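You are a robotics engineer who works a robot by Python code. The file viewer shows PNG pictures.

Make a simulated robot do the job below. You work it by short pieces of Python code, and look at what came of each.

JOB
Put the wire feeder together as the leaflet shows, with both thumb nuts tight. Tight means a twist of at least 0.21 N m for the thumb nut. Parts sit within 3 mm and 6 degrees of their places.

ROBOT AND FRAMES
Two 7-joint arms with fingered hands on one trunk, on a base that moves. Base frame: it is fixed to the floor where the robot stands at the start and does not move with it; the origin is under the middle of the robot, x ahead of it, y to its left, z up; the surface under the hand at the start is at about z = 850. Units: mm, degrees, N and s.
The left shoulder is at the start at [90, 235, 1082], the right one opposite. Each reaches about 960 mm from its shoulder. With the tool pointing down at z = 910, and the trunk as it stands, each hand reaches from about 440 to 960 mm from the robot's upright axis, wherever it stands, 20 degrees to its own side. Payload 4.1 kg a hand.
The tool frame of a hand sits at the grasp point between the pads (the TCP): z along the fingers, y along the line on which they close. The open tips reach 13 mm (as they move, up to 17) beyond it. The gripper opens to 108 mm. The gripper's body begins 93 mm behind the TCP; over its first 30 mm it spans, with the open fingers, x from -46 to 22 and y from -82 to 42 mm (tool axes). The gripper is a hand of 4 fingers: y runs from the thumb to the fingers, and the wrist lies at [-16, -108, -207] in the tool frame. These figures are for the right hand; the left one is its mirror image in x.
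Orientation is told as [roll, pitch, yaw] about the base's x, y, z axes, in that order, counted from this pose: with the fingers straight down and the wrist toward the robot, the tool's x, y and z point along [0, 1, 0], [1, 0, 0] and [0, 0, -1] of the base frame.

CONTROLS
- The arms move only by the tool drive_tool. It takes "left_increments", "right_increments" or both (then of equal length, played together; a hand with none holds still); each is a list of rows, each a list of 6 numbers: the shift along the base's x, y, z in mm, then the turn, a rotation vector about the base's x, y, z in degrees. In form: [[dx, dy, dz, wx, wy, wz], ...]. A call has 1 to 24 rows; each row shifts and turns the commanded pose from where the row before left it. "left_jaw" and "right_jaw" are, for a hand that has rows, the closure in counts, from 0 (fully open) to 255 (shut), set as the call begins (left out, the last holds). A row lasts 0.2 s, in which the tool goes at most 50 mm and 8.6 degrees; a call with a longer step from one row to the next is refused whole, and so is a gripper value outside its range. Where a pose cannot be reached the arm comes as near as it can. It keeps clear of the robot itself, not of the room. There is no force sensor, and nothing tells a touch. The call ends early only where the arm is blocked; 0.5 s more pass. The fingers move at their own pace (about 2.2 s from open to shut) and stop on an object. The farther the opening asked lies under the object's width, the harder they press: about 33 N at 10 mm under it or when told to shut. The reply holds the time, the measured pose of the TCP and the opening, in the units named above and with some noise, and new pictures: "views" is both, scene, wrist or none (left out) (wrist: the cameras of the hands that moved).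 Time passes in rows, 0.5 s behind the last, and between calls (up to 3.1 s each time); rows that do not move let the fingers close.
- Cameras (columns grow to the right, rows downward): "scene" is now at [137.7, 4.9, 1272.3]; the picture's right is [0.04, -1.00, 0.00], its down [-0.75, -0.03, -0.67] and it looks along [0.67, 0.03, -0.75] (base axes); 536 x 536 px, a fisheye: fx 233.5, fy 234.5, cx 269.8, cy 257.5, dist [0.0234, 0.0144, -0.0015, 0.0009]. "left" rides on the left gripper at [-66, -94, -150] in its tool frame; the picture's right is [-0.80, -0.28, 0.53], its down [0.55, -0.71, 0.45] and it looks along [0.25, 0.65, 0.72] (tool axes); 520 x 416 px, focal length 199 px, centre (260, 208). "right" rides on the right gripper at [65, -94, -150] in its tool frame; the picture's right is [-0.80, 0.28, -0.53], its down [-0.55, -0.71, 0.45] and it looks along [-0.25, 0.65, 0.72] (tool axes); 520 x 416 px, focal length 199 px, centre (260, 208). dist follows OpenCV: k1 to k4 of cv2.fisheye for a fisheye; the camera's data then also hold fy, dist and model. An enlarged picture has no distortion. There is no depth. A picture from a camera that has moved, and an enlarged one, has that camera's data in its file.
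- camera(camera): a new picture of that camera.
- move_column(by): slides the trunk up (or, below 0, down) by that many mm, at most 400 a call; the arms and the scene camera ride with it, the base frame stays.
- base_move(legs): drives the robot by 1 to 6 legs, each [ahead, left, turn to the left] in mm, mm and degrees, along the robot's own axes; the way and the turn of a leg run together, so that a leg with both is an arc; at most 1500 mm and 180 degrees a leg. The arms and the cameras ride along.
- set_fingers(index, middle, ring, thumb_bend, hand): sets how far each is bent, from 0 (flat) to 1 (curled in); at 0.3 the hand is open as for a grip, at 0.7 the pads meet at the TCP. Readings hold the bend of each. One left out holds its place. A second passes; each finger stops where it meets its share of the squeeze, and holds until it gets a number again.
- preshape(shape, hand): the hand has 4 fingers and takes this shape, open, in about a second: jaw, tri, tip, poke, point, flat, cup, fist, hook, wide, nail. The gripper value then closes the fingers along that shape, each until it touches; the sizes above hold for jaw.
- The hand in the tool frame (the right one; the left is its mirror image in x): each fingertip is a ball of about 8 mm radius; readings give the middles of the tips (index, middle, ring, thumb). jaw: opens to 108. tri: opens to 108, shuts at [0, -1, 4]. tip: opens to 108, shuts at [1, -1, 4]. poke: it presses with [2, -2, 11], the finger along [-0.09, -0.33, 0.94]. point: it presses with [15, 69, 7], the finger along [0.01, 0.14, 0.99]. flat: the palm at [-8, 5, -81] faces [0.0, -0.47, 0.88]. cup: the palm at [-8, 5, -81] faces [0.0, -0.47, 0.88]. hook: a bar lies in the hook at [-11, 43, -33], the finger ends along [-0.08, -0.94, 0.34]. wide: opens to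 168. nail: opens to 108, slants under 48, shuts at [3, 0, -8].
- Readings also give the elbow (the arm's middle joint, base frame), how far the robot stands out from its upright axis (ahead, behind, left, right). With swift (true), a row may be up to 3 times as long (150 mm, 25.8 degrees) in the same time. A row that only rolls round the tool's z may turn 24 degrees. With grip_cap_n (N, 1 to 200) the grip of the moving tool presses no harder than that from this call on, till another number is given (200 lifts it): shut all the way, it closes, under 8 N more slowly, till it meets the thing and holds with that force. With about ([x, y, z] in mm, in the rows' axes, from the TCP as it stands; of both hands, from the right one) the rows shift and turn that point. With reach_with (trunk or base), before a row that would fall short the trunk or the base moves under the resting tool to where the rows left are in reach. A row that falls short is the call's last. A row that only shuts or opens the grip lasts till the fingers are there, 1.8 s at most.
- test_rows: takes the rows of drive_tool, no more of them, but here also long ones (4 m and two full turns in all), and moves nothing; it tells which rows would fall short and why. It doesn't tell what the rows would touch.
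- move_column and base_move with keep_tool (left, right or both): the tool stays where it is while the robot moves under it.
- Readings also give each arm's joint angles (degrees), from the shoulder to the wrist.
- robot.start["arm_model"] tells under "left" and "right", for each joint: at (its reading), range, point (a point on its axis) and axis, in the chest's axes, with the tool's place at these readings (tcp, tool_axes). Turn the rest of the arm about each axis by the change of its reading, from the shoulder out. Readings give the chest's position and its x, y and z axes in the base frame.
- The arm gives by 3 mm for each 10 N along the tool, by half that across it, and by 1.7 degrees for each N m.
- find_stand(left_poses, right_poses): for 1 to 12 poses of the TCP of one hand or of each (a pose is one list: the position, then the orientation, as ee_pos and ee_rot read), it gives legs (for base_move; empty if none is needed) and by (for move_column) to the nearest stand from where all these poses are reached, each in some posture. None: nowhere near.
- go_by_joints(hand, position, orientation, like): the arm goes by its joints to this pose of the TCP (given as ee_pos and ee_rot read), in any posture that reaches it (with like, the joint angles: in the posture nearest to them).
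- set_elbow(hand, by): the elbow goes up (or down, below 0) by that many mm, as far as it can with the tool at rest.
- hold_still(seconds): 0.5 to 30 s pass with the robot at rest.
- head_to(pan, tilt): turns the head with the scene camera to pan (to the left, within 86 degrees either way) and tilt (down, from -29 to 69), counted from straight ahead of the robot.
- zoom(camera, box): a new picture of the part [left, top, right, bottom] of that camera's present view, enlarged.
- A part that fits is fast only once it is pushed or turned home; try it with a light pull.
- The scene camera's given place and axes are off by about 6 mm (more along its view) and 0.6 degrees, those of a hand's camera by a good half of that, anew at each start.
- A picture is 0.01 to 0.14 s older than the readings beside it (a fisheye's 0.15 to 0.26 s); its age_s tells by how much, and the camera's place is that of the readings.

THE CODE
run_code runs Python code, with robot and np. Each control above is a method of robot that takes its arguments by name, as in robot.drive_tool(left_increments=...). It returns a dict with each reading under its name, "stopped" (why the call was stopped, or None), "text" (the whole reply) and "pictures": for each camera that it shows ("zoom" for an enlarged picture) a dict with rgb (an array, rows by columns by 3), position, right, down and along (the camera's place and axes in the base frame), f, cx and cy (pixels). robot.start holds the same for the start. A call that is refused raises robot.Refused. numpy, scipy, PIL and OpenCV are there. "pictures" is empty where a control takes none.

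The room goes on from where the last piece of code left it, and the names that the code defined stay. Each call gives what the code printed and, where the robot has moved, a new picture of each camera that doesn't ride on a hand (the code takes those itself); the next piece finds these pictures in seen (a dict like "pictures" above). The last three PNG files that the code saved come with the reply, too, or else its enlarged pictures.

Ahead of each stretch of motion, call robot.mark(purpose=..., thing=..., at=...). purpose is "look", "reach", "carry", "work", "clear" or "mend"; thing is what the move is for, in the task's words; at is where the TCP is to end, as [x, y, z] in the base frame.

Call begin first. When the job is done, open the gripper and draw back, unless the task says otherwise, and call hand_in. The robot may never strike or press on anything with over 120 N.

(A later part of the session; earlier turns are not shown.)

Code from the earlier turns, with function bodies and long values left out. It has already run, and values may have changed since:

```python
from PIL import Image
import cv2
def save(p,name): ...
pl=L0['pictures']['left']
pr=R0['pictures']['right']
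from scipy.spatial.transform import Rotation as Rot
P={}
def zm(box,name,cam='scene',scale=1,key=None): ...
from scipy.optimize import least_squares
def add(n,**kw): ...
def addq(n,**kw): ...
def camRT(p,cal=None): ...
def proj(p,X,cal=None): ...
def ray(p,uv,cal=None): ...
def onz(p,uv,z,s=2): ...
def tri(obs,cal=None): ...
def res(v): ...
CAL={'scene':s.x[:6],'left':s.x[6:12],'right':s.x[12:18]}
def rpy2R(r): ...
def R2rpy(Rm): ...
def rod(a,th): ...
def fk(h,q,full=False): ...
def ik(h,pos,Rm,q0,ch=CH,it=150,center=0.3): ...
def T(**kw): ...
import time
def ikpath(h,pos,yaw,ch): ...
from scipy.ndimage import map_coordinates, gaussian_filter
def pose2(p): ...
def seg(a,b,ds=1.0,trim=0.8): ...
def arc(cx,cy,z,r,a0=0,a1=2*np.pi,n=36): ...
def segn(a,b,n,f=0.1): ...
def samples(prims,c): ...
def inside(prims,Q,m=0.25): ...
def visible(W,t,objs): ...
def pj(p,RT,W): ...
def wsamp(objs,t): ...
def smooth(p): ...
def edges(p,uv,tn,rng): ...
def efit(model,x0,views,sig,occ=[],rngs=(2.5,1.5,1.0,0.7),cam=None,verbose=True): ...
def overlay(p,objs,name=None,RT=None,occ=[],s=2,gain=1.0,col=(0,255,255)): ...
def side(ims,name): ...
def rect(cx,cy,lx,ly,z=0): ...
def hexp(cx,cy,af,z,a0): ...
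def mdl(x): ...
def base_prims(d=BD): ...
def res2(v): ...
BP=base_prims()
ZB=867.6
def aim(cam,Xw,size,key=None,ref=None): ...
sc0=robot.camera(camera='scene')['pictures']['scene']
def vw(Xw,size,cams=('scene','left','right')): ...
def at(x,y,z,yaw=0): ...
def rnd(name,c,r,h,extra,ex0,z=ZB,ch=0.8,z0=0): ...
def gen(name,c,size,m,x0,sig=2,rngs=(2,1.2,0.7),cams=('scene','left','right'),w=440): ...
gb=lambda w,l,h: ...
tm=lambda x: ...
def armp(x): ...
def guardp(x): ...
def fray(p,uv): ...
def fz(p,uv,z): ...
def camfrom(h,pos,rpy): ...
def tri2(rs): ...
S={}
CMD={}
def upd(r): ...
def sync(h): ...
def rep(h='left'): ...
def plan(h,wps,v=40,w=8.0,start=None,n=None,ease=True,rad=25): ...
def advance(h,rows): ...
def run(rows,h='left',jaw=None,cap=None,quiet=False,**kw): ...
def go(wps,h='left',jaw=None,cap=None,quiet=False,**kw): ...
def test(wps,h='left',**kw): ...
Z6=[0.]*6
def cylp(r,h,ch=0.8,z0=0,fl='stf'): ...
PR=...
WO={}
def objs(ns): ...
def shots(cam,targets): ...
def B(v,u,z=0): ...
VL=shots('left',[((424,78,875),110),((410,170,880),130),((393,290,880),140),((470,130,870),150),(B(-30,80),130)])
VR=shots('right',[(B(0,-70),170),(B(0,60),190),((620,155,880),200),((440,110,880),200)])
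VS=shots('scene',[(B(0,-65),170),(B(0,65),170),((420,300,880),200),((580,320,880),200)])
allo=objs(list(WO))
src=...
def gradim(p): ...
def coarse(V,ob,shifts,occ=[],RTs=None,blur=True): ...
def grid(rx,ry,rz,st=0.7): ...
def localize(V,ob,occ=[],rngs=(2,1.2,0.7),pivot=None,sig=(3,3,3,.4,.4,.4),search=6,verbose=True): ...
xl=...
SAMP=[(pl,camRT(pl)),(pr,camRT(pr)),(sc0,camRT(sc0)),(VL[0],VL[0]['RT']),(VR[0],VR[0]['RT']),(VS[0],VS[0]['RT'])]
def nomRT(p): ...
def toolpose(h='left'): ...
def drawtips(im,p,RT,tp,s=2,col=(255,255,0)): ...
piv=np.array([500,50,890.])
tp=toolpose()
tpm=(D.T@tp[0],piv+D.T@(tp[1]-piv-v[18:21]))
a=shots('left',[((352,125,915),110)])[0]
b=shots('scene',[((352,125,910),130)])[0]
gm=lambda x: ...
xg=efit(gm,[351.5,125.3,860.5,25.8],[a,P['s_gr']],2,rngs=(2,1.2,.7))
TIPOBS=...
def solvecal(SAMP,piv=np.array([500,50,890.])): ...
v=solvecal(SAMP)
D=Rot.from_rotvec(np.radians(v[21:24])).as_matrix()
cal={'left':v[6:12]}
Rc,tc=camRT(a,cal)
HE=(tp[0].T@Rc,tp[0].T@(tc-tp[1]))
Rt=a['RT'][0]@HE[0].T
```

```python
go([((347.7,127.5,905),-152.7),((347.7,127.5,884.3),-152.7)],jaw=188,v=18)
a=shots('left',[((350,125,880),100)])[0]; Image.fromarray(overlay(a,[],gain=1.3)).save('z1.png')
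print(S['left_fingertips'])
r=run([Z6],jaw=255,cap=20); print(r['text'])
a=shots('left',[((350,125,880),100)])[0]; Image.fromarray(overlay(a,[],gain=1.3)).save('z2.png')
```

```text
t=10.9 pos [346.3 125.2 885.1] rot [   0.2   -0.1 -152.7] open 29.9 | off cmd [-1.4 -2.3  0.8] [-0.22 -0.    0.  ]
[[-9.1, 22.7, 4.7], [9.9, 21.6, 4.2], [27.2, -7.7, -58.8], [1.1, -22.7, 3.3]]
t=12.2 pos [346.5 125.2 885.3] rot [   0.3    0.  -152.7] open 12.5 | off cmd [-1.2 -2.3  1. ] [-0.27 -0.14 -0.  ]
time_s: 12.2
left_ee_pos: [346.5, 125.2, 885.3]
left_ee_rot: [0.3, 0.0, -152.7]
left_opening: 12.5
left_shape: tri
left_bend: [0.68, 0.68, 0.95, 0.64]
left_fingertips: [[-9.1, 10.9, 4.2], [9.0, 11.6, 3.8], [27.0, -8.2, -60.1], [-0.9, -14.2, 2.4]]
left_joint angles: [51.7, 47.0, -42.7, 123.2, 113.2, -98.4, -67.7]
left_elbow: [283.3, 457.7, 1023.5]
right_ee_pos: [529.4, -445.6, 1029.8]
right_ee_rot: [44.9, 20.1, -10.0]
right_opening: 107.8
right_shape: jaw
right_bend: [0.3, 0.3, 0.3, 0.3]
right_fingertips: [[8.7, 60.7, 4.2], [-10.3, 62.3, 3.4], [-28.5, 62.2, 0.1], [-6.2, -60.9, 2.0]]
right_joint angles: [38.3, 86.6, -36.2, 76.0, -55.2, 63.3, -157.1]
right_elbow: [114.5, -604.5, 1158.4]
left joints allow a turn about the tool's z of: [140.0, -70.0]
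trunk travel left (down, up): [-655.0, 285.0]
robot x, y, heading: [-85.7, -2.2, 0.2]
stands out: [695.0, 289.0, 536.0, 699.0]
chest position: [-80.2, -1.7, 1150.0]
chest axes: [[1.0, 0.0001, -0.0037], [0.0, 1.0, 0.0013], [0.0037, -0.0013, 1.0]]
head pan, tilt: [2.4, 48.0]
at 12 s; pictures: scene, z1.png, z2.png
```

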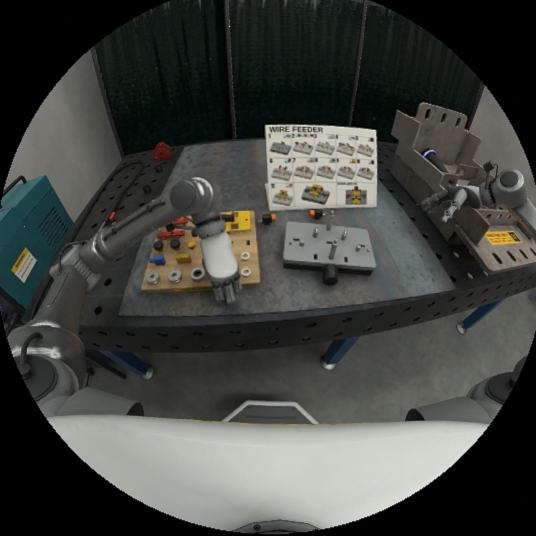

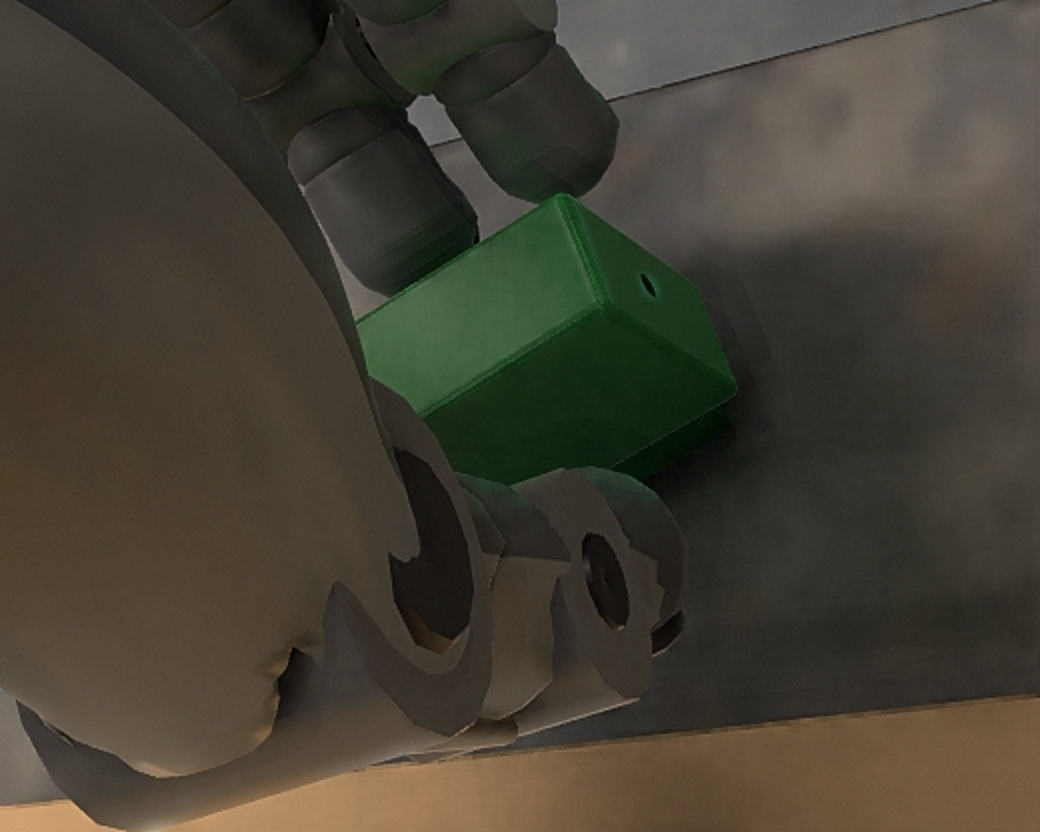

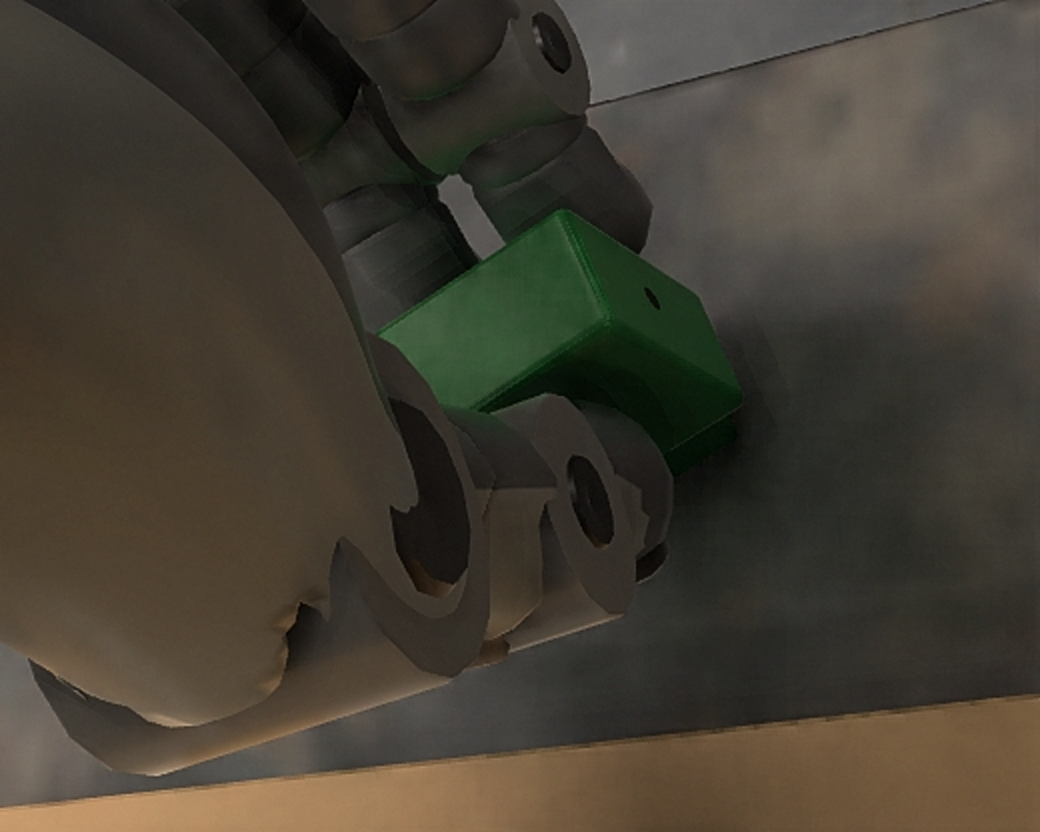

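```python
robot.mark(purpose='carry',thing='green guide',at=[527,-55,918])
wp=[((352,122,945),-148),((440,35,985),-80),((527,-54.5,975),-8),((527,-54.5,936),-4.6)]
test(wp,w=8.2,rad=40)
go(wp,w=8.2,rad=40)
print(S['left_fingertips'],S['chest position'])
c=B(0,96,20)
VL=shots('left',[(c,90)]); VR=shots('right',[(c,90)]); VS=shots('scene',[(c,90)])
for V,n in ((VL,'z1.png'),(VR,'z2.png'),(VS,'z3.png')): overlay(V[0],objs(['base']),n,gain=1.3)
```

```text
20 every row is in reach
left fingertips at the last pose, as now bent (base frame): [[537.0, -66.0, 934.0], [537.0, -48.0, 934.0], [520.0, -29.0, 999.0], [511.0, -55.0, 935.0]]
t=16.7 pos [525.9 -56.2 938.3] rot [ 0.3  0.  -4.7] open 9.0 | off cmd [-1.1 -1.7  2.3] [ 0.3  -0.02 -0.1 ]
[[-9.1, 10.9, 4.2], [9.8, 9.7, 3.8], [26.9, -6.2, -71.4], [-0.8, -14.1, 2.4]] [-80.1, -2.3, 1148.9]
at 17 s; pictures: scene, z1.png, z2.png, z3.png
```

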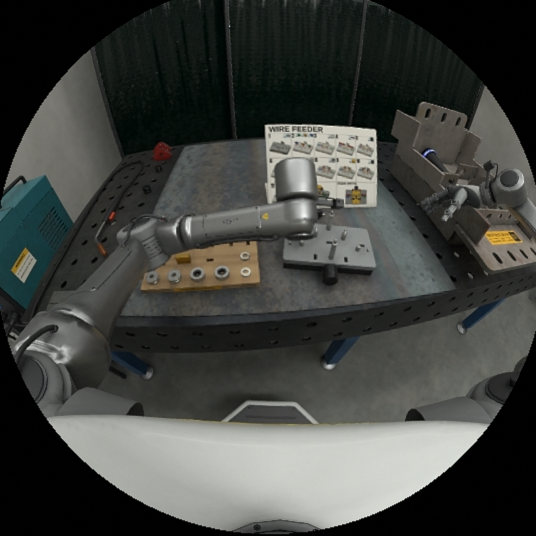

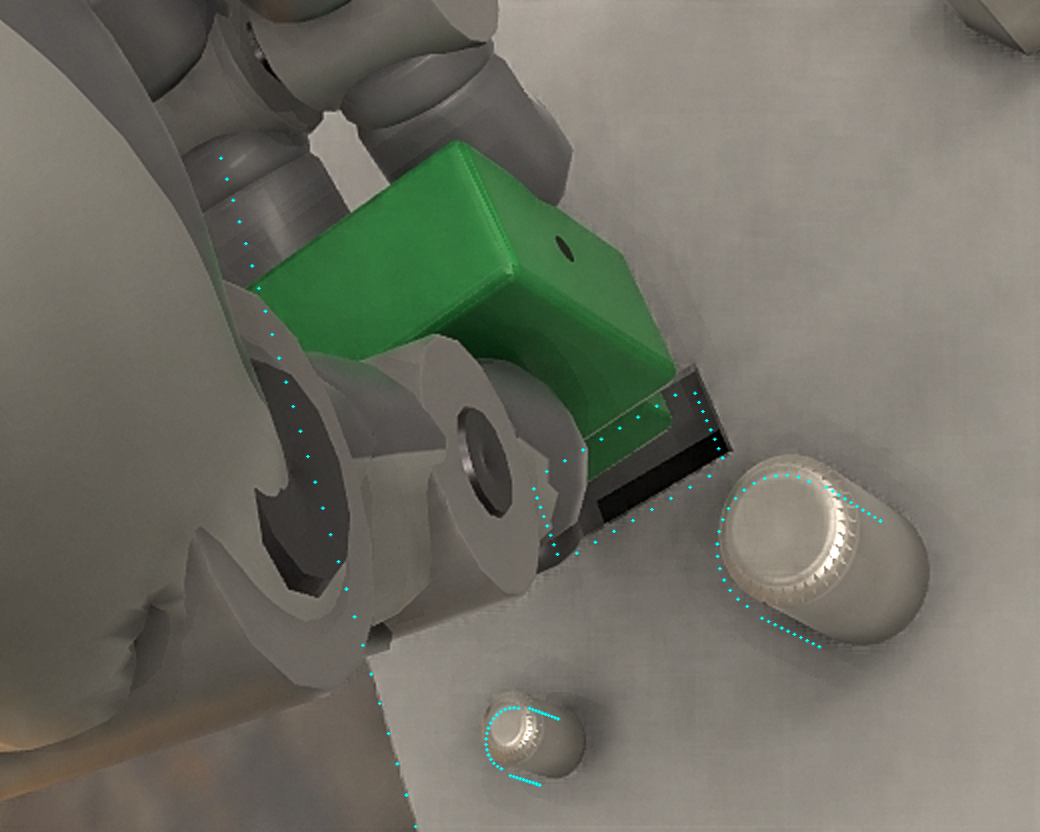

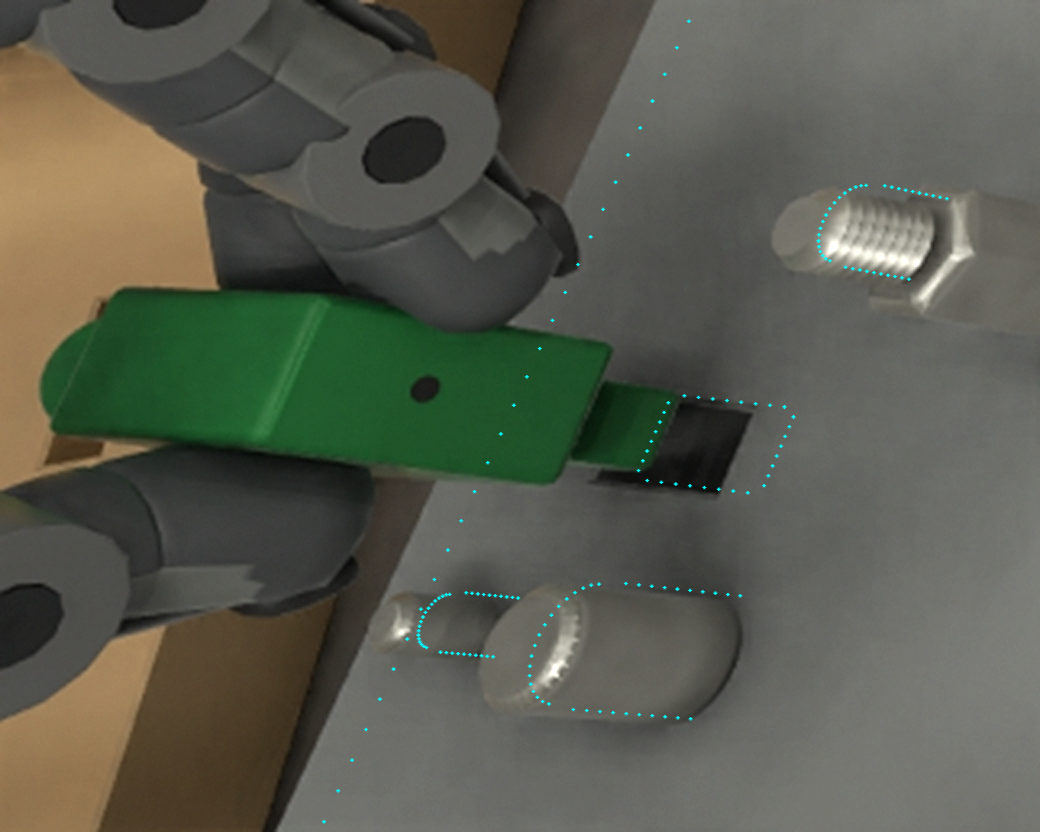

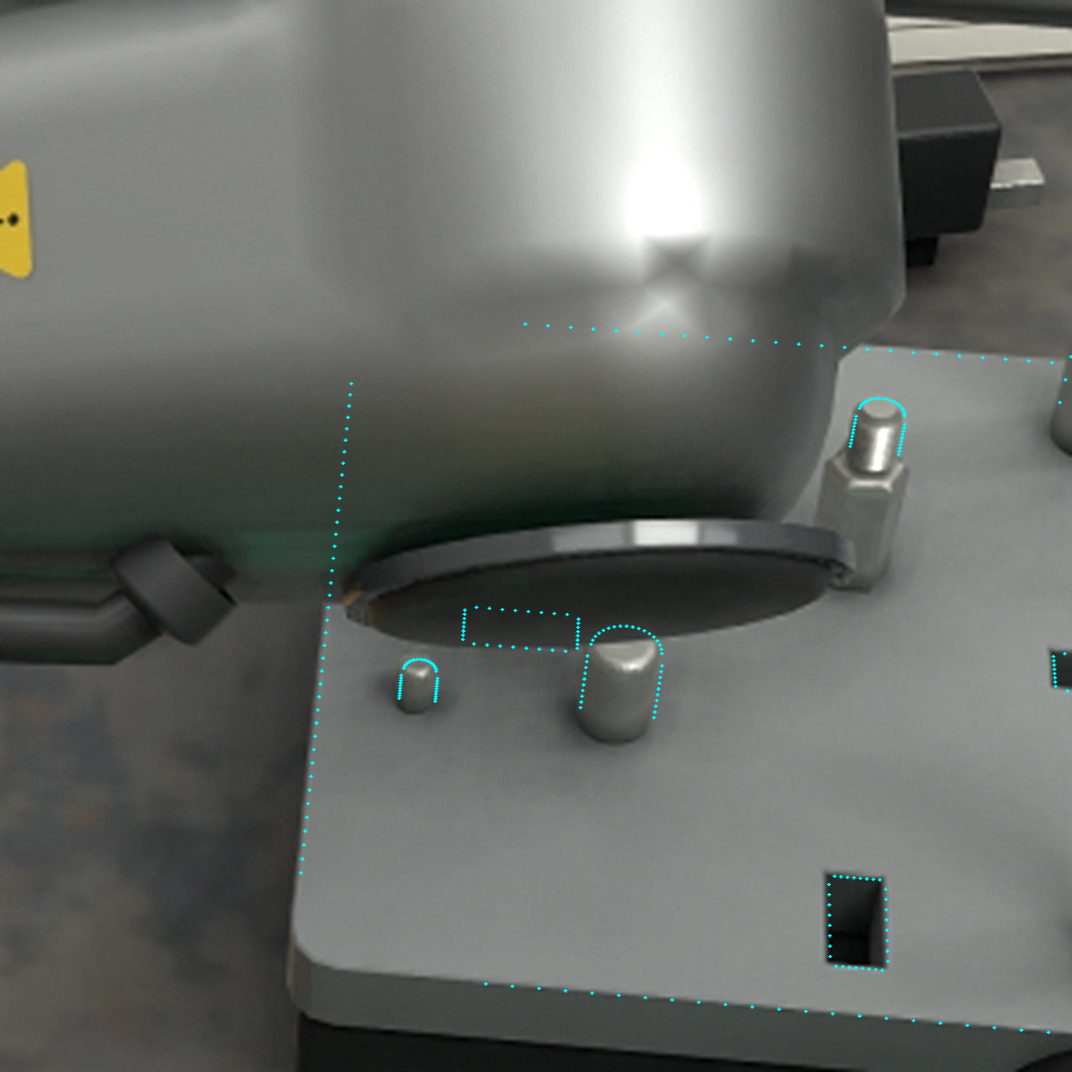

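```python
for p in list(P.values())+[pl,pr,sc0]: p.setdefault('RT',camRT(p))
src='''
def camRT0(p,cal=None):
    c=(cal or CAL)[p['cam']]
    Rm=np.array([p['right'],p['down'],p['along']]).T
    u,s,vt=np.linalg.svd(Rm); Rm=u@vt
    return Rm@Rot.from_rotvec(np.radians(c[3:])).as_matrix(), p['position']+Rm@c[:3]
PIV=np.array([500,50,890.])
def r2m(Rm,t): D=Rot.from_rotvec(np.radians(WV[3:])).as_matrix(); return D.T@Rm,PIV+D.T@(t-PIV-WV[:3])
def m2r(t): D=Rot.from_rotvec(np.radians(WV[3:])).as_matrix(); return PIV+D@(np.array(t,float)-PIV)+WV[:3]
def camRT(p,cal=None): return camRT0(p,cal) if cal else r2m(*camRT0(p))
def tpm(): return r2m(*toolpose())
def handocc():
    t=np.array(S['left_fingertips']); o=[]
    for i in (0,1,2):
        if t[i][2]>-25: o+=[('caps',t[i],t[i]+[0,12,-22],8.3),('caps',t[i]+[0,12,-22],t[i]+[0,22,-48],10.5),('caps',t[i]+[0,22,-48],[t[i][0]*1.2,30,-90],10)]
    th=t[3]; o+=[('caps',th,th+[0,-12,-26],9.3),('caps',th+[0,-12,-26],th+[2,-22,-55],12),('caps',th+[2,-22,-55],[-3,-42,-100],19),('caps',[12,-5,-100],[15,-70,-170],33)]
    return [(o,tpm())]
PLACED=[]
def pose6(Rm,t): return np.r_[t,Rot.from_matrix(Rm).as_euler('xyz',degrees=True)]
def inhand(p6): Rt,tt=tpm(); Rm,t=pose2(p6); return Rt.T@Rm,Rt.T@(t-tt)
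def fromhand(ih): Rt,tt=tpm(); return pose6(Rt@ih[0],tt+Rt@ih[1])
def look(c,size=80,cams=('left','right'),world=None,wide=None):
    """enlarged pictures of c, each camera placed by the known things round it"""
    out=[]; occ=handocc(); ob=objs(world or ['base']+PLACED)
    for cam in cams:
        V=shots(cam,[(c,size)]+(wide or [(B(0,60),170),(B(0,-60),170)]))
        x=localize(V,ob,occ=occ,pivot=c,search=3.5,sig=(2,2,1.5,.25,.25,.25),rngs=(1.5,1,.6),verbose=False); print('  ',cam,'cam corr',x)
        out.append(V[0]); look.all[cam]=V
    return out
look.all={}
def fitpart(kind,p6,V,sig=(2,2,2,3,3,3),search=(3,3,3),ctr=0,rngs=(1.5,1,.6),others=[]):
    occ=handocc()+objs(['base']+PLACED+others); p6=np.array(p6,float)
    if search:
        G=grid(*search,st=0.6); p6[:3]+=G[coarse(V,[(PR[kind],pose2(p6))],G,occ).argmax()]
    x=efit(lambda x:[(PR[kind],pose2(x))],p6,V,sig,occ=occ,rngs=rngs); print('   sd',efit.sd)
    return x
def inbase(p6):
    Rb,tb=pose2(WO['base'][1]); Rm,t=pose2(p6); return pose6(Rb.T@Rm,Rb.T@(t-tb))
def showfit(V,ob,gain=1.3,s=2):
    for i,p in enumerate(V[:3]): overlay(p,ob+objs(['base']+PLACED),f'z{i+1}.png',occ=handocc(),gain=gain,s=s)
'''
open('lib4.py','w').write(src); exec(src)
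WV=v[18:24].copy(); CAL.update({'scene':v[:6],'left':v[6:12],'right':v[12:18]})
t0=time.time()
V=look(B(0,96,20),75)
Rt,tt=tpm(); g0=np.r_[tt+Rt@[1,-2,20.2],0,0,-4.6]
xg=fitpart('guide',g0,V); print(xg,'in base',inbase(xg),'in hand',inhand(xg)[1],time.time()-t0)
showfit(V,[(PR['guide'],pose2(xg))])
```

```text
left cam corr [-0. -0. -0.  0.  0.  0.]
   right cam corr [ 0.23  0.28 -2.19 -0.15  0.18  0.06]
   fit: ['30pts med 0.19', '45pts med 0.09']
   sd [0.15 0.22 0.2  0.47 0.34 0.61]
[527.85 -53.75 914.02  -0.46   0.54  -2.35] in base [ 1.05 97.72 18.45 -0.46  0.54  2.22] in hand [ 2.55 -1.29 21.16] 12.050902128219604
at 17 s; pictures: z1.png, z2.png
```

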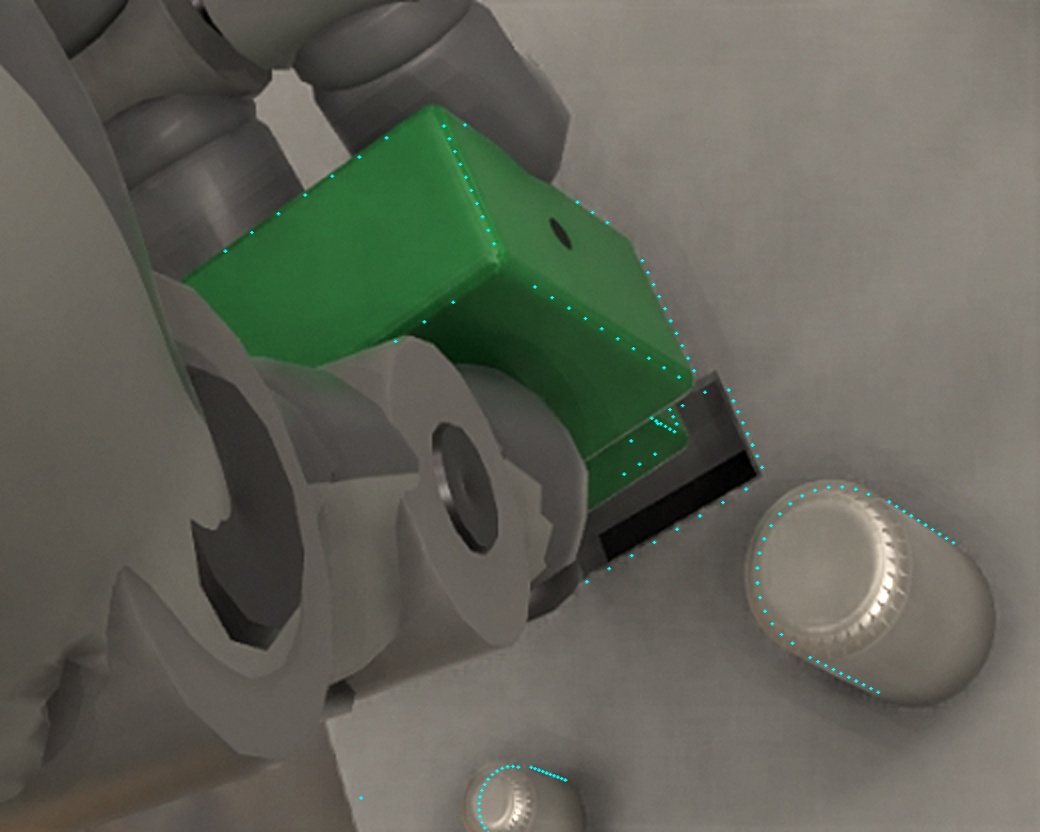

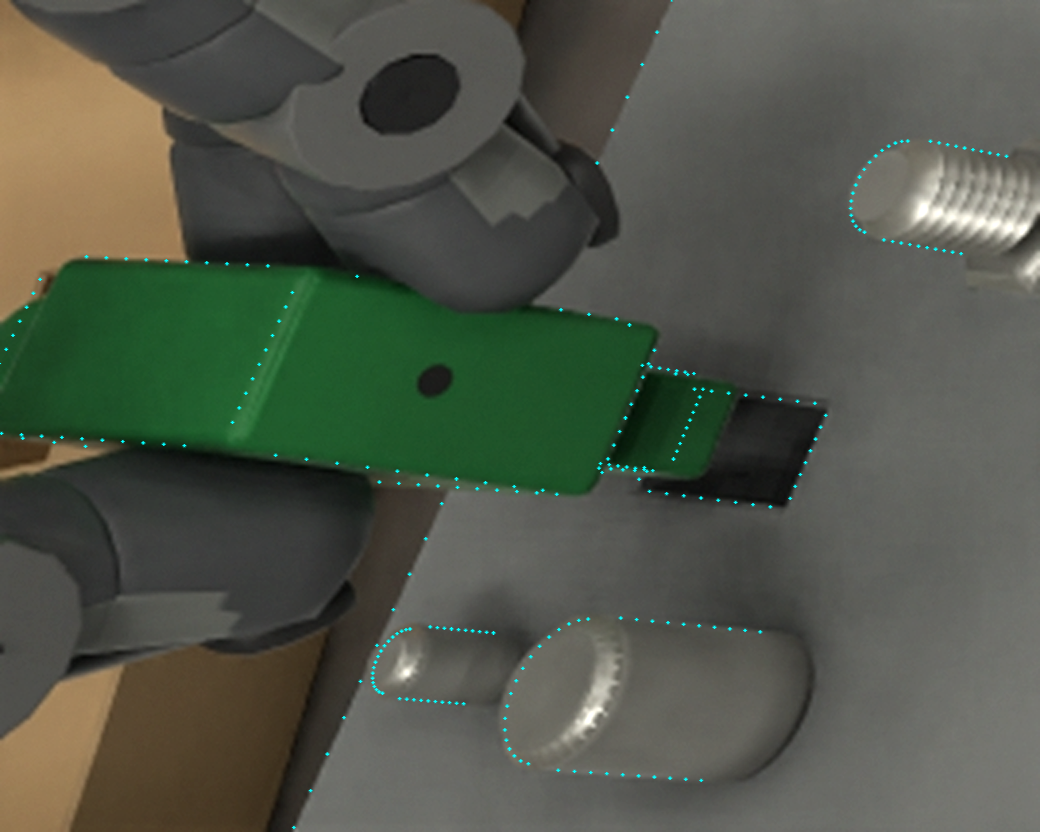

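```python
src='''
def efit(model,x0,views,sig,occ=[],rngs=(2.5,1.5,1.0,0.7),cam=None,verbose=True,static=False):
    x0=np.array(x0,float); x=x0.copy(); sig=np.array(sig,float)*np.ones(len(x)); static=cam is not None and static
    cam=cam or (lambda x,i,p:p.get('RT') or camRT(p))
    for rg in rngs:
        M=[];ob=model(x)
        for i,p in enumerate(views):
            RT=cam(x,i,p); W,D=wsamp(ob,RT[1]); uv=pj(p,RT,W); tn=pj(p,RT,W+0.1*D)-uv; tn/=np.linalg.norm(tn,axis=1)[:,None]+1e-9
            H,Wd=p['rgb'].shape[:2]; v=(uv[:,0]>4)&(uv[:,0]<Wd-4)&(uv[:,1]>4)&(uv[:,1]<H-4)&(((W-RT[1])@RT[0])[:,2]>10)
            if v.any(): v[v]=visible(W[v],RT[1],ob+occ+p.get('occ',[]))
            if not v.any(): M.append(None); continue
            sc=p['f']/np.median(((W[v]-RT[1])@RT[0])[:,2])
            e,n,w=edges(p,uv[v],tn[v],max(2.0,rg*sc)); M.append((v,e,n,w,sc,W[v]))
        def rs(x):
            ob=None if static else model(x); r=[]
            for i,(p,m) in enumerate(zip(views,M)):
                if m is None: r.append(np.zeros(0)); continue
                RT=cam(x,i,p); v,e,n,w,sc,W=m
                if not static: W=wsamp(ob,RT[1])[0][v]
                r.append(((pj(p,RT,W)-e)*n).sum(1)/sc)
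            return r
        d0=np.concatenate(rs(x)); w0=np.concatenate([m[3] for m in M if m is not None]+[np.zeros(0)])
        J=np.array([(np.concatenate(rs(x+0.02*e))-d0)/0.02 for e in np.eye(len(x))]).T; dx=np.zeros(len(x)); c=0.25*rg+0.05
        for it in range(15):
            d=d0+J@dx; w=w0**2/(1+(d/(c*(2 if it<3 else 1)))**2)/0.4**2
            A=J.T@(J*w[:,None])+np.diag(1/sig**2); dx=np.linalg.solve(A,-J.T@(w*d0)-(x-x0)/sig**2)
        x=x+dx
    if verbose: print('   fit:',[f'{(m[3]>.3).sum()}pts med {np.median(np.abs(d[m[3]>.3])):.2f}' if m is not None and (m[3]>.3).any() else '-' for d,m in zip(rs(x),M)])
    efit.sd=np.sqrt(np.diag(np.linalg.inv(A)))
    return x
def localize(V,ob,occ=[],rngs=(2,1.2,0.7),pivot=None,sig=(3,3,3,.4,.4,.4),search=6,verbose=True):
    RT0=camRT(V[0]); pv=RT0[1] if pivot is None else np.array(pivot,float); x0=np.zeros(6)
    if search:
        G=grid(search,search,0); x0[:3]=-G[coarse(V,ob,G,occ,[RT0]*len(V)).argmax()]
    def cam(x,i,p):
        D=Rot.from_rotvec(np.radians(x[3:])).as_matrix(); return D@RT0[0],pv+D@(RT0[1]-pv)+x[:3]
    x=efit(lambda x:ob,x0,V,sig,occ=occ,rngs=rngs,cam=cam,verbose=verbose,static=True)
    for p in V: p['RT']=cam(x,0,p)
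    return x
'''
open('lib5.py','w').write(src); exec(src)
t0=time.time()
V=look(B(0,96,20),85)
def gp(w,l,h,tl,tw=8,tll=18): return gb(w,l,h)+[('box',-tw/2,tw/2,-tll/2,tll/2,-tl,0)]
x=efit(lambda x:[(gp(*x[6:]),pose2(x[:6]))],np.r_[xg,13.7,29.5,28,12,8,18],V,[2,2,2,3,3,3,.5,.5,.5,1,.5,.5],occ=handocc(),rngs=(1.5,1,.6)); print(x,efit.sd,inbase(x[:6]),time.time()-t0)
showfit(V,[(gp(*x[6:]),pose2(x[:6]))])
```

```text
left cam corr [ 0.49  0.03 -1.51 -0.31  0.28 -0.12]
   right cam corr [ 0.22  0.24 -2.17 -0.16  0.18  0.06]
   fit: ['51pts med 0.08', '69pts med 0.11']
[527.76 -54.1  914.12  -0.54   0.53  -2.37  13.64  29.26  27.83  11.7    7.57  17.97] [0.1  0.18 0.18 0.37 0.26 0.42 0.14 0.37 0.21 0.25 0.21 0.4 ] [ 0.99 97.36 18.55 -0.54  0.53  2.2 ] 8.82720422744751
at 17 s; pictures: z1.png, z2.png
```

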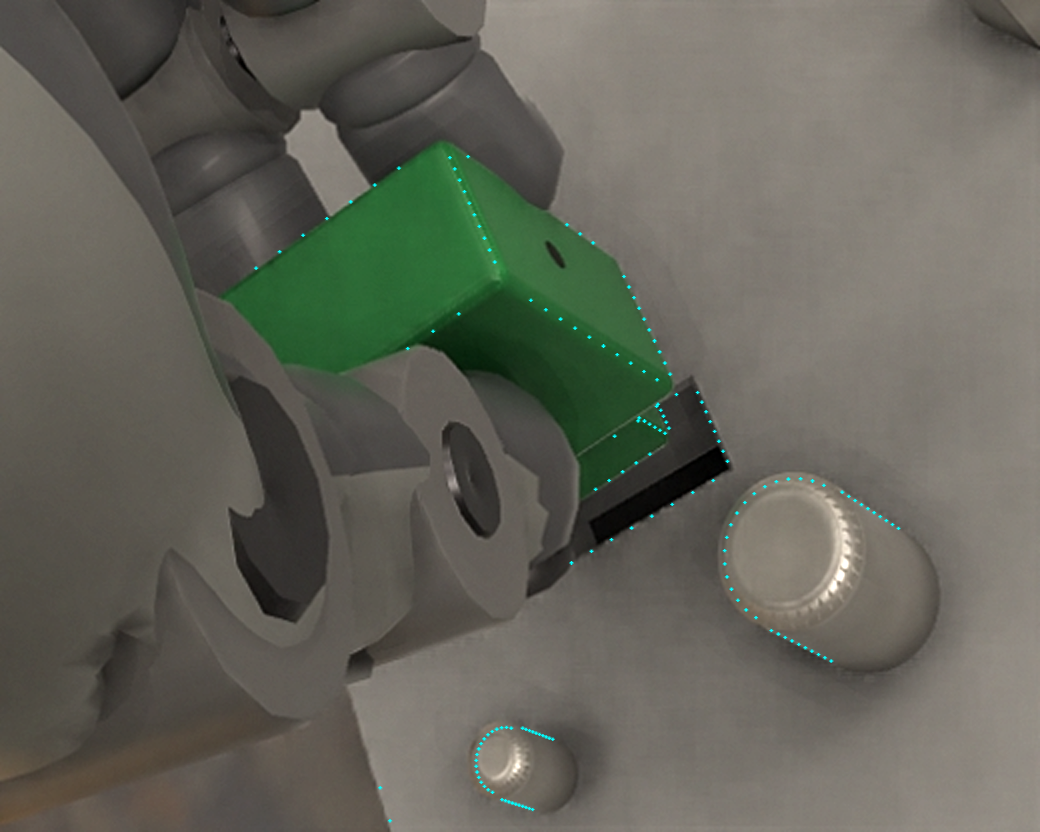

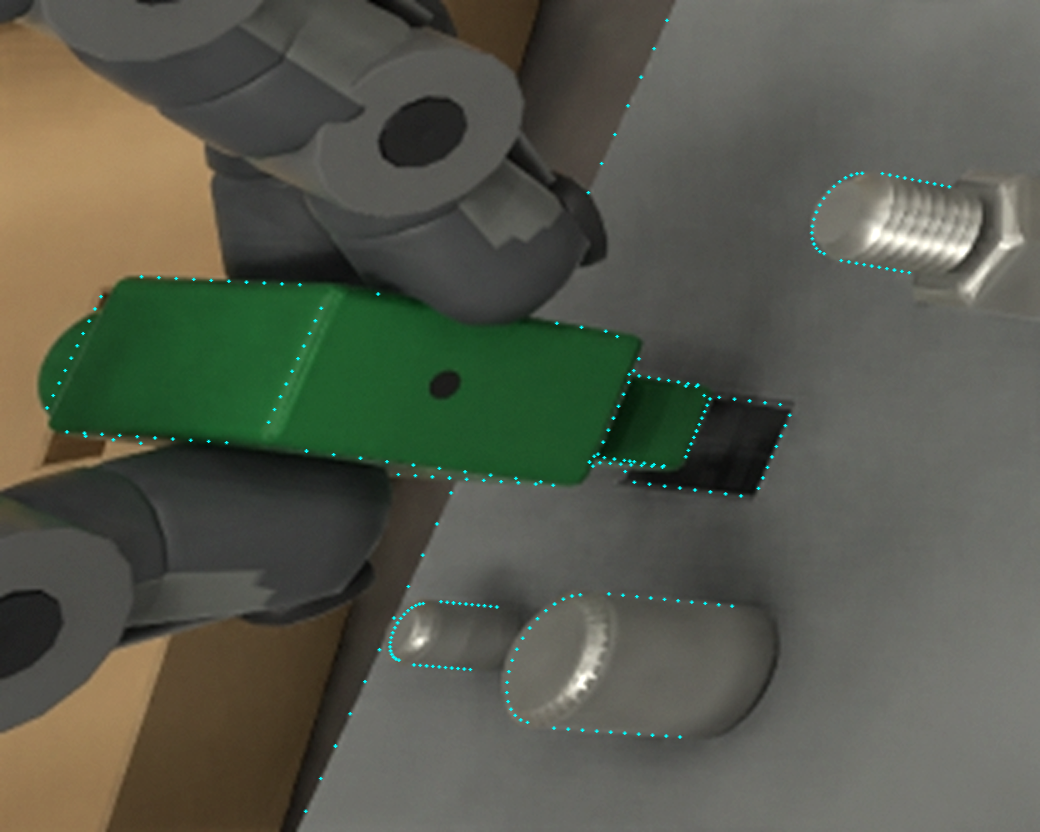

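```python
PR['guide']=gp(13.65,29.4,28,11.8,7.7,17.9); PR['brass']=gp(13.5,39.6,28.1,11.8,7.7,17.9); PR['ten']=gp(19.2,29.8,26.3,11.8,7.7,17.9)
def tgt(v,u,z,yaw=0): return np.r_[B(v,u,z),0,0,WO['base'][1][5]+yaw]
def corr(x6,t6,tilt=True,yaw=True,ref=(0,0,0)):
    """new commanded pose that brings the held part from x6 to t6"""
    Rp,tp_=pose2(x6); Rt_,tt_=pose2(t6); rv=Rot.from_matrix(Rt_@Rp.T).as_rotvec()
    if not yaw:
        ax=np.cross(Rp[:,2],Rt_[:,2]); rv=ax
    if not tilt: rv[:2]=0
    D=Rot.from_rotvec(rv).as_matrix(); a=tp_+Rp@ref; b=tt_+Rt_@ref; tcp=tpm()[1]
    d=b+D@(tcp-a)-tcp; e=R2rpy(D@CMD['left'][1])
    if e[2]>125: e[2]-=360
    return CMD['left'][0]+d,e
xg=x[:6]; ih=inhand(xg)
p,e=corr(xg,tgt(0,96,13.3),tilt=False,ref=(0,0,-12)); print(p,e)
go([(p,e)],v=4)
V=look(B(0,96,18),85); xg=fitpart('guide',fromhand(ih)+[0,0,0,0,0,0],V,search=(1.5,1.5,1.5)); print(inbase(xg),inhand(xg)[1],ih[1]); showfit(V,[(PR['guide'],pose2(xg))],s=1)
```

```text
[525.93 -55.71 930.75] [ 0.   0.  -6.8]
t=17.6 pos [525.7 -57.5 933.3] rot [ 0.4  0.2 -6.5] open 9.1 | off cmd [-0.23 -1.79  2.55] [0.42 0.15 0.3 ]
   left cam corr [ 0.45  0.6  -1.1  -0.33  0.26 -0.03]
   right cam corr [ 0.21  0.09 -2.26 -0.16  0.18  0.05]
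   fit: ['43pts med 0.07', '79pts med 0.08']
   sd [0.08 0.11 0.13 0.25 0.22 0.36]
[ 0.41 96.41 13.67 -0.3   0.78  0.37] [ 2.45 -1.85 20.95] [ 2.19 -1.35 21.06]
at 18 s; pictures: scene, z1.png, z2.png
```

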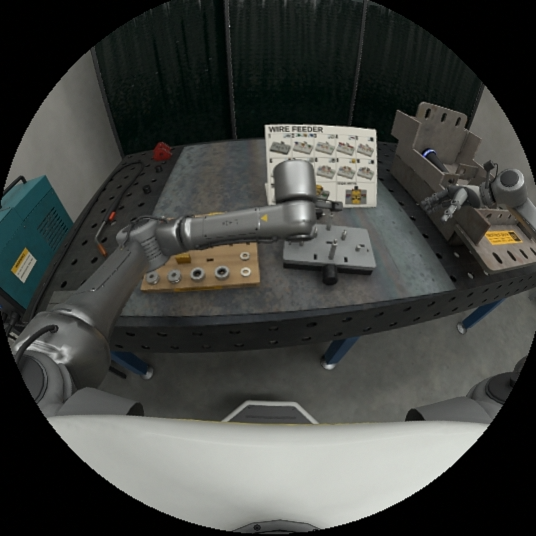

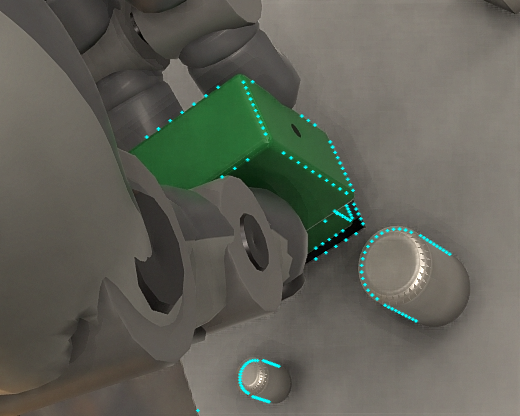

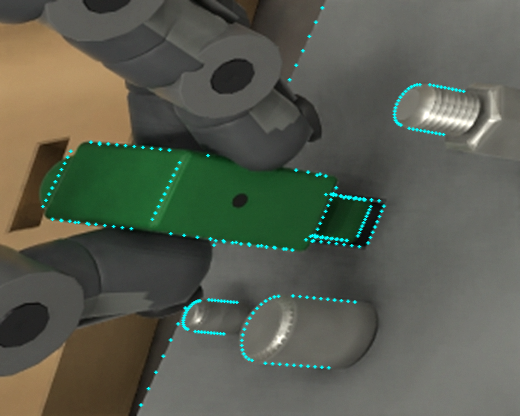

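```python
ih=inhand(xg)
p,e=corr(xg,tgt(0,96,11.5),tilt=False,ref=(0,0,-12))
go([(p,e),(p+[0,0,-12],e)],v=4,rad=0.5)
V=look(B(0,96,12),85); xg=fitpart('guide',fromhand(ih),V,search=(1.5,1.5,5)); print(inbase(xg),inhand(xg)[1],ih[1],S['left_fingertips']); showfit(V,[(PR['guide'],pose2(xg))],s=1)
```

```text
t=19.1 pos [525.  -58.5 920.2] rot [-0.1  0.1 -7. ] open 9.5 | off cmd [-0.64 -2.45  3.62] [-0.09  0.11  0.18]
   left cam corr [ 0.61 -0.24 -0.72 -0.35  0.12 -0.05]
   right cam corr [ 0.13  0.06 -2.02 -0.15  0.19  0.06]
   fit: ['30pts med 0.07', '57pts med 0.07']
   sd [0.14 0.14 0.17 0.34 0.35 0.38]
[ 0.14 95.88  0.53 -0.01 -0.26  0.64] [ 3.13 -1.58 20.96] [ 2.45 -1.85 20.95] [[-8.5, 11.1, 3.7], [9.8, 9.7, 3.8], [26.9, -6.2, -71.4], [-0.8, -14.1, 2.4]]
at 19 s; pictures: scene, z1.png, z2.png
```

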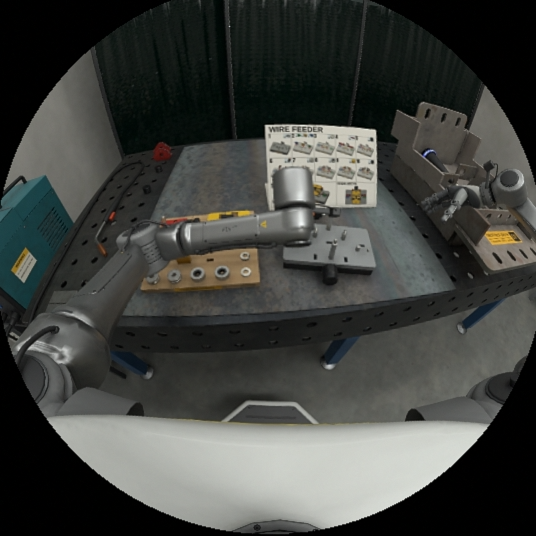

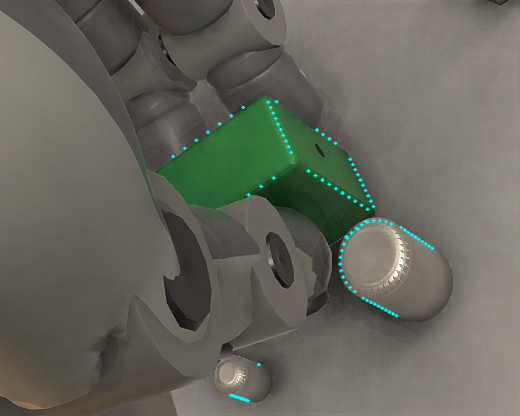

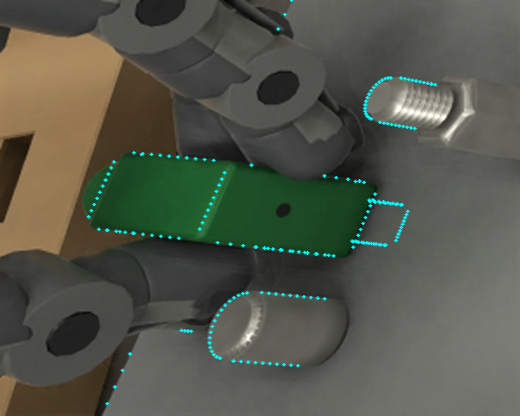

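```python
PR['base']=BP+[('obox',-78,78,-128,128,-40,0.1)]; PR['board']=PR['board'][:4]+[('obox',340,720,20,430,840,ZB+0.1)]
robot.mark(purpose='work',thing='green guide',at=list(S['left_ee_pos']))
ih=inhand(xg)
run([[0,0,-2,0,0,0],[0,0,-2,0,0,0],Z6])
V=look(B(0,96,12),85); xg=fitpart('guide',xg,V,search=(1,1,1)); print(inbase(xg),inhand(xg)[1],ih[1],S['left_fingertips']); showfit(V,[(PR['guide'],pose2(xg))],s=2)
```

```text
t=20.2 pos [525.2 -58.6 919.7] rot [-0.3 -0.1 -7. ] open 10.5 | off cmd [-0.44 -2.55  7.12] [-0.31 -0.06  0.18]
   left cam corr [ 1.37 -0.02 -1.13 -0.31  0.19 -0.09]
   right cam corr [-0.03  1.06 -1.27 -0.21  0.35  0.09]
   fit: ['35pts med 0.09', '50pts med 0.07']
   sd [0.13 0.15 0.15 0.35 0.34 0.38]
[ 0.19 96.25 -0.6   0.4  -0.31  0.98] [ 3.65 -1.83 21.57] [ 3.13 -1.58 20.96] [[-8.5, 11.1, 3.7], [11.2, 10.4, 3.7], [26.9, -6.2, -71.4], [-0.6, -13.8, 2.7]]
at 20 s; pictures: scene, z1.png, z2.png
```

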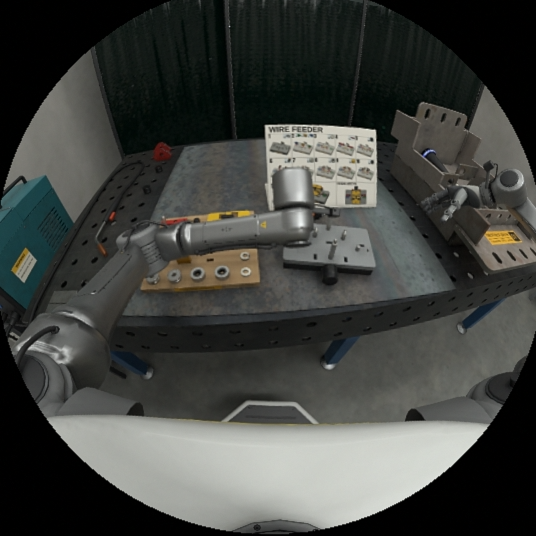

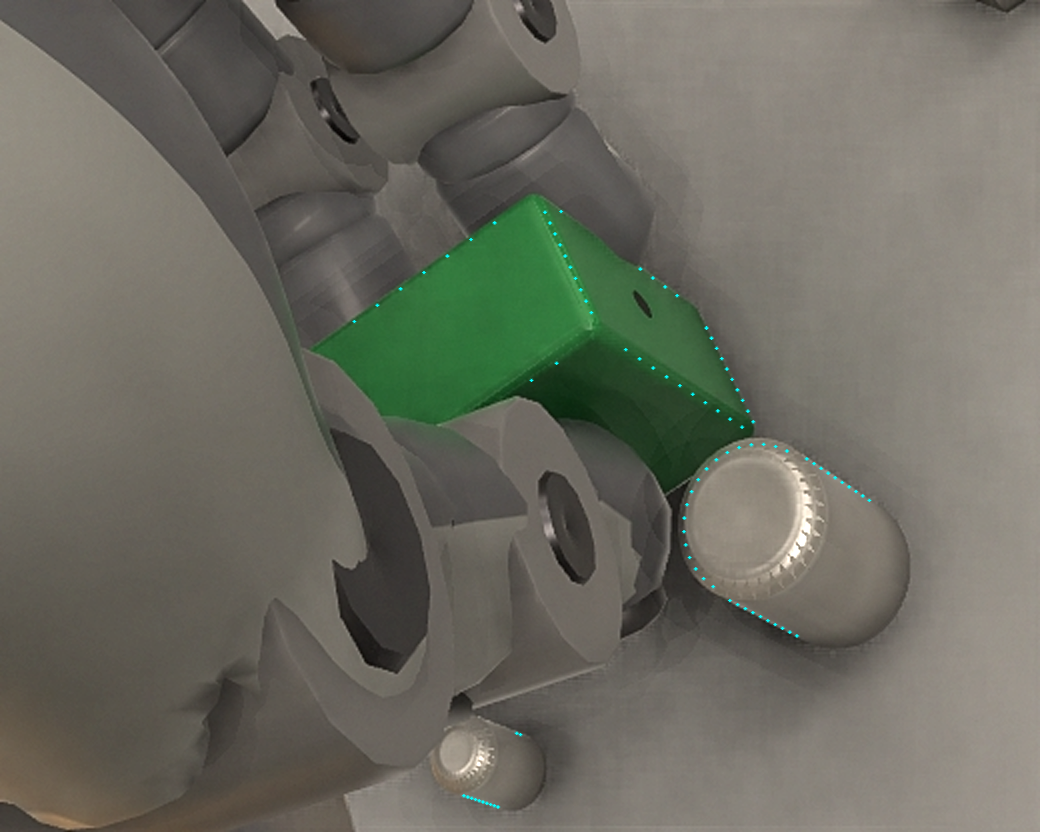

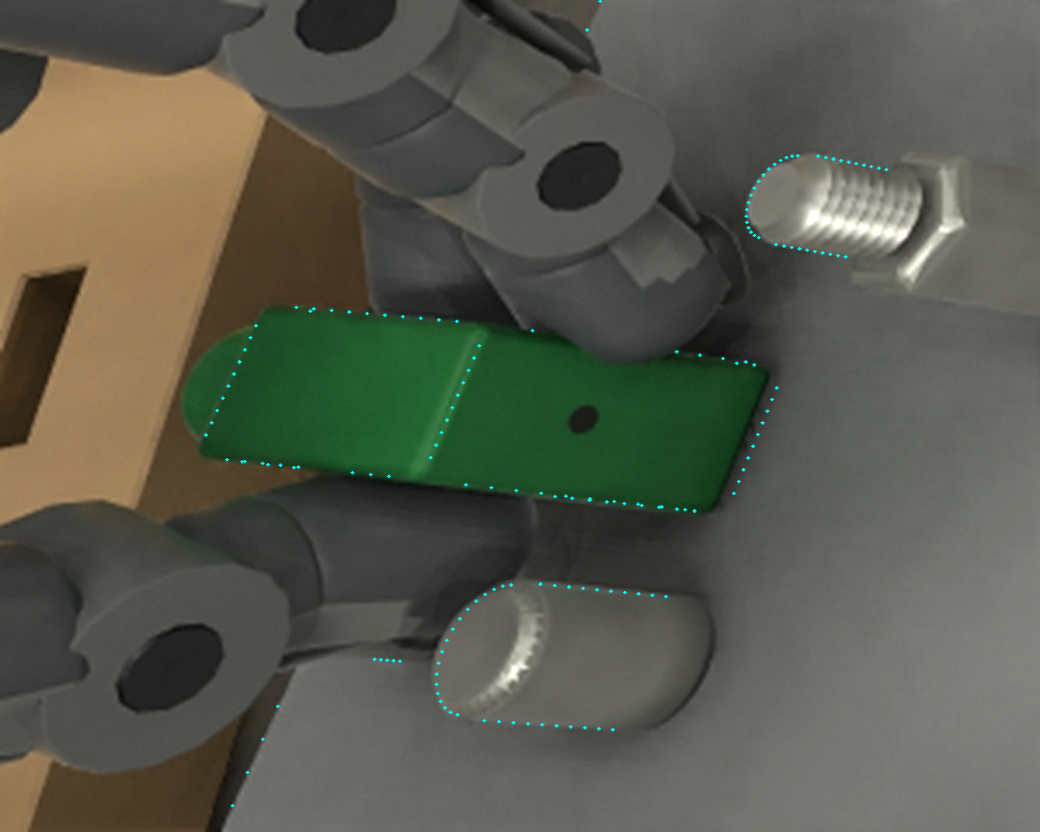

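```python
WO['green']=('guide',tgt(0,96,0)); PLACED.append('green')
SAMP+=[(V[0],V[0]['RT']),(V[1],V[1]['RT'])]
v=solvecal(SAMP); WV=v[18:24].copy(); CAL.update({'scene':v[:6],'left':v[6:12],'right':v[12:18]})
OFF=np.array([-0.8,-1.8,1.8])  # reading minus command, at rest
def cmdfor(tm): return m2r(tm)-OFF
def jawfor(mm): return int(round(165+(38.1-mm)/0.405))
def tcpfor(c,yaw,off=(1.5,-1.5,0)): return np.array(c,float)-rpy2R([0,0,yaw])@np.array(off,float)
def release(mm,unload=0):
    run([[0,0,unload,0,0,0],Z6] if unload else [Z6],jaw=jawfor(mm),quiet=True)
robot.mark(purpose='clear',thing='green guide',at=[525,-57,975])
release(21,unload=4); print(S['left_opening'])
pb=cmdfor(tcpfor(WO['brass'][1][:3]+[0,0,23.5],7.7)); print(pb)
robot.mark(purpose='reach',thing='brass guide',at=pb.tolist())
c=CMD['left'][0]
wp=[(c+[0,0,55],-7),(pb+[0,-10,75],7.7),(pb+[0,0,32],7.7)]
test(wp,v=42,rad=30)
```

```text
[[-3.52  2.7  -6.36 -0.03  0.49  0.35]
 [ 0.1   0.85 -0.93 -0.07  0.3  -0.05]
 [-0.6  -0.75 -6.4  -0.21  0.07  0.01]
 [-3.42 -0.03  2.77 -0.08  0.01 -0.21]] 21.87091313928527
[[-0.25  1.91 -0.37 -0.07  0.11  0.03]
 [ 1.19  0.17 -0.69 -0.1   0.15 -0.04]
 [ 0.21 -0.36 -0.23  0.01 -0.    0.05]
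 [ 0.27 -1.07  0.44 -0.13  0.01  0.08]
 [ 0.41  0.92  0.5  -0.07  0.   -0.07]
 [ 0.07  0.14  0.2   0.   -0.    0.03]
 [-0.54 -0.42  0.48  0.22 -0.13  0.09]
 [-1.35 -1.28 -0.33  0.14 -0.22 -0.04]] [-0.89  0.54 -0.5   0.53]
17.5
[455.22 259.96 891.8 ]
11 every row is in reach
left fingertips at the last pose, as now bent (base frame): [[469.0, 251.0, 921.0], [465.0, 271.0, 921.0], [445.0, 284.0, 996.0], [436.0, 256.0, 923.0]]
at 21 s; pictures: scene
```

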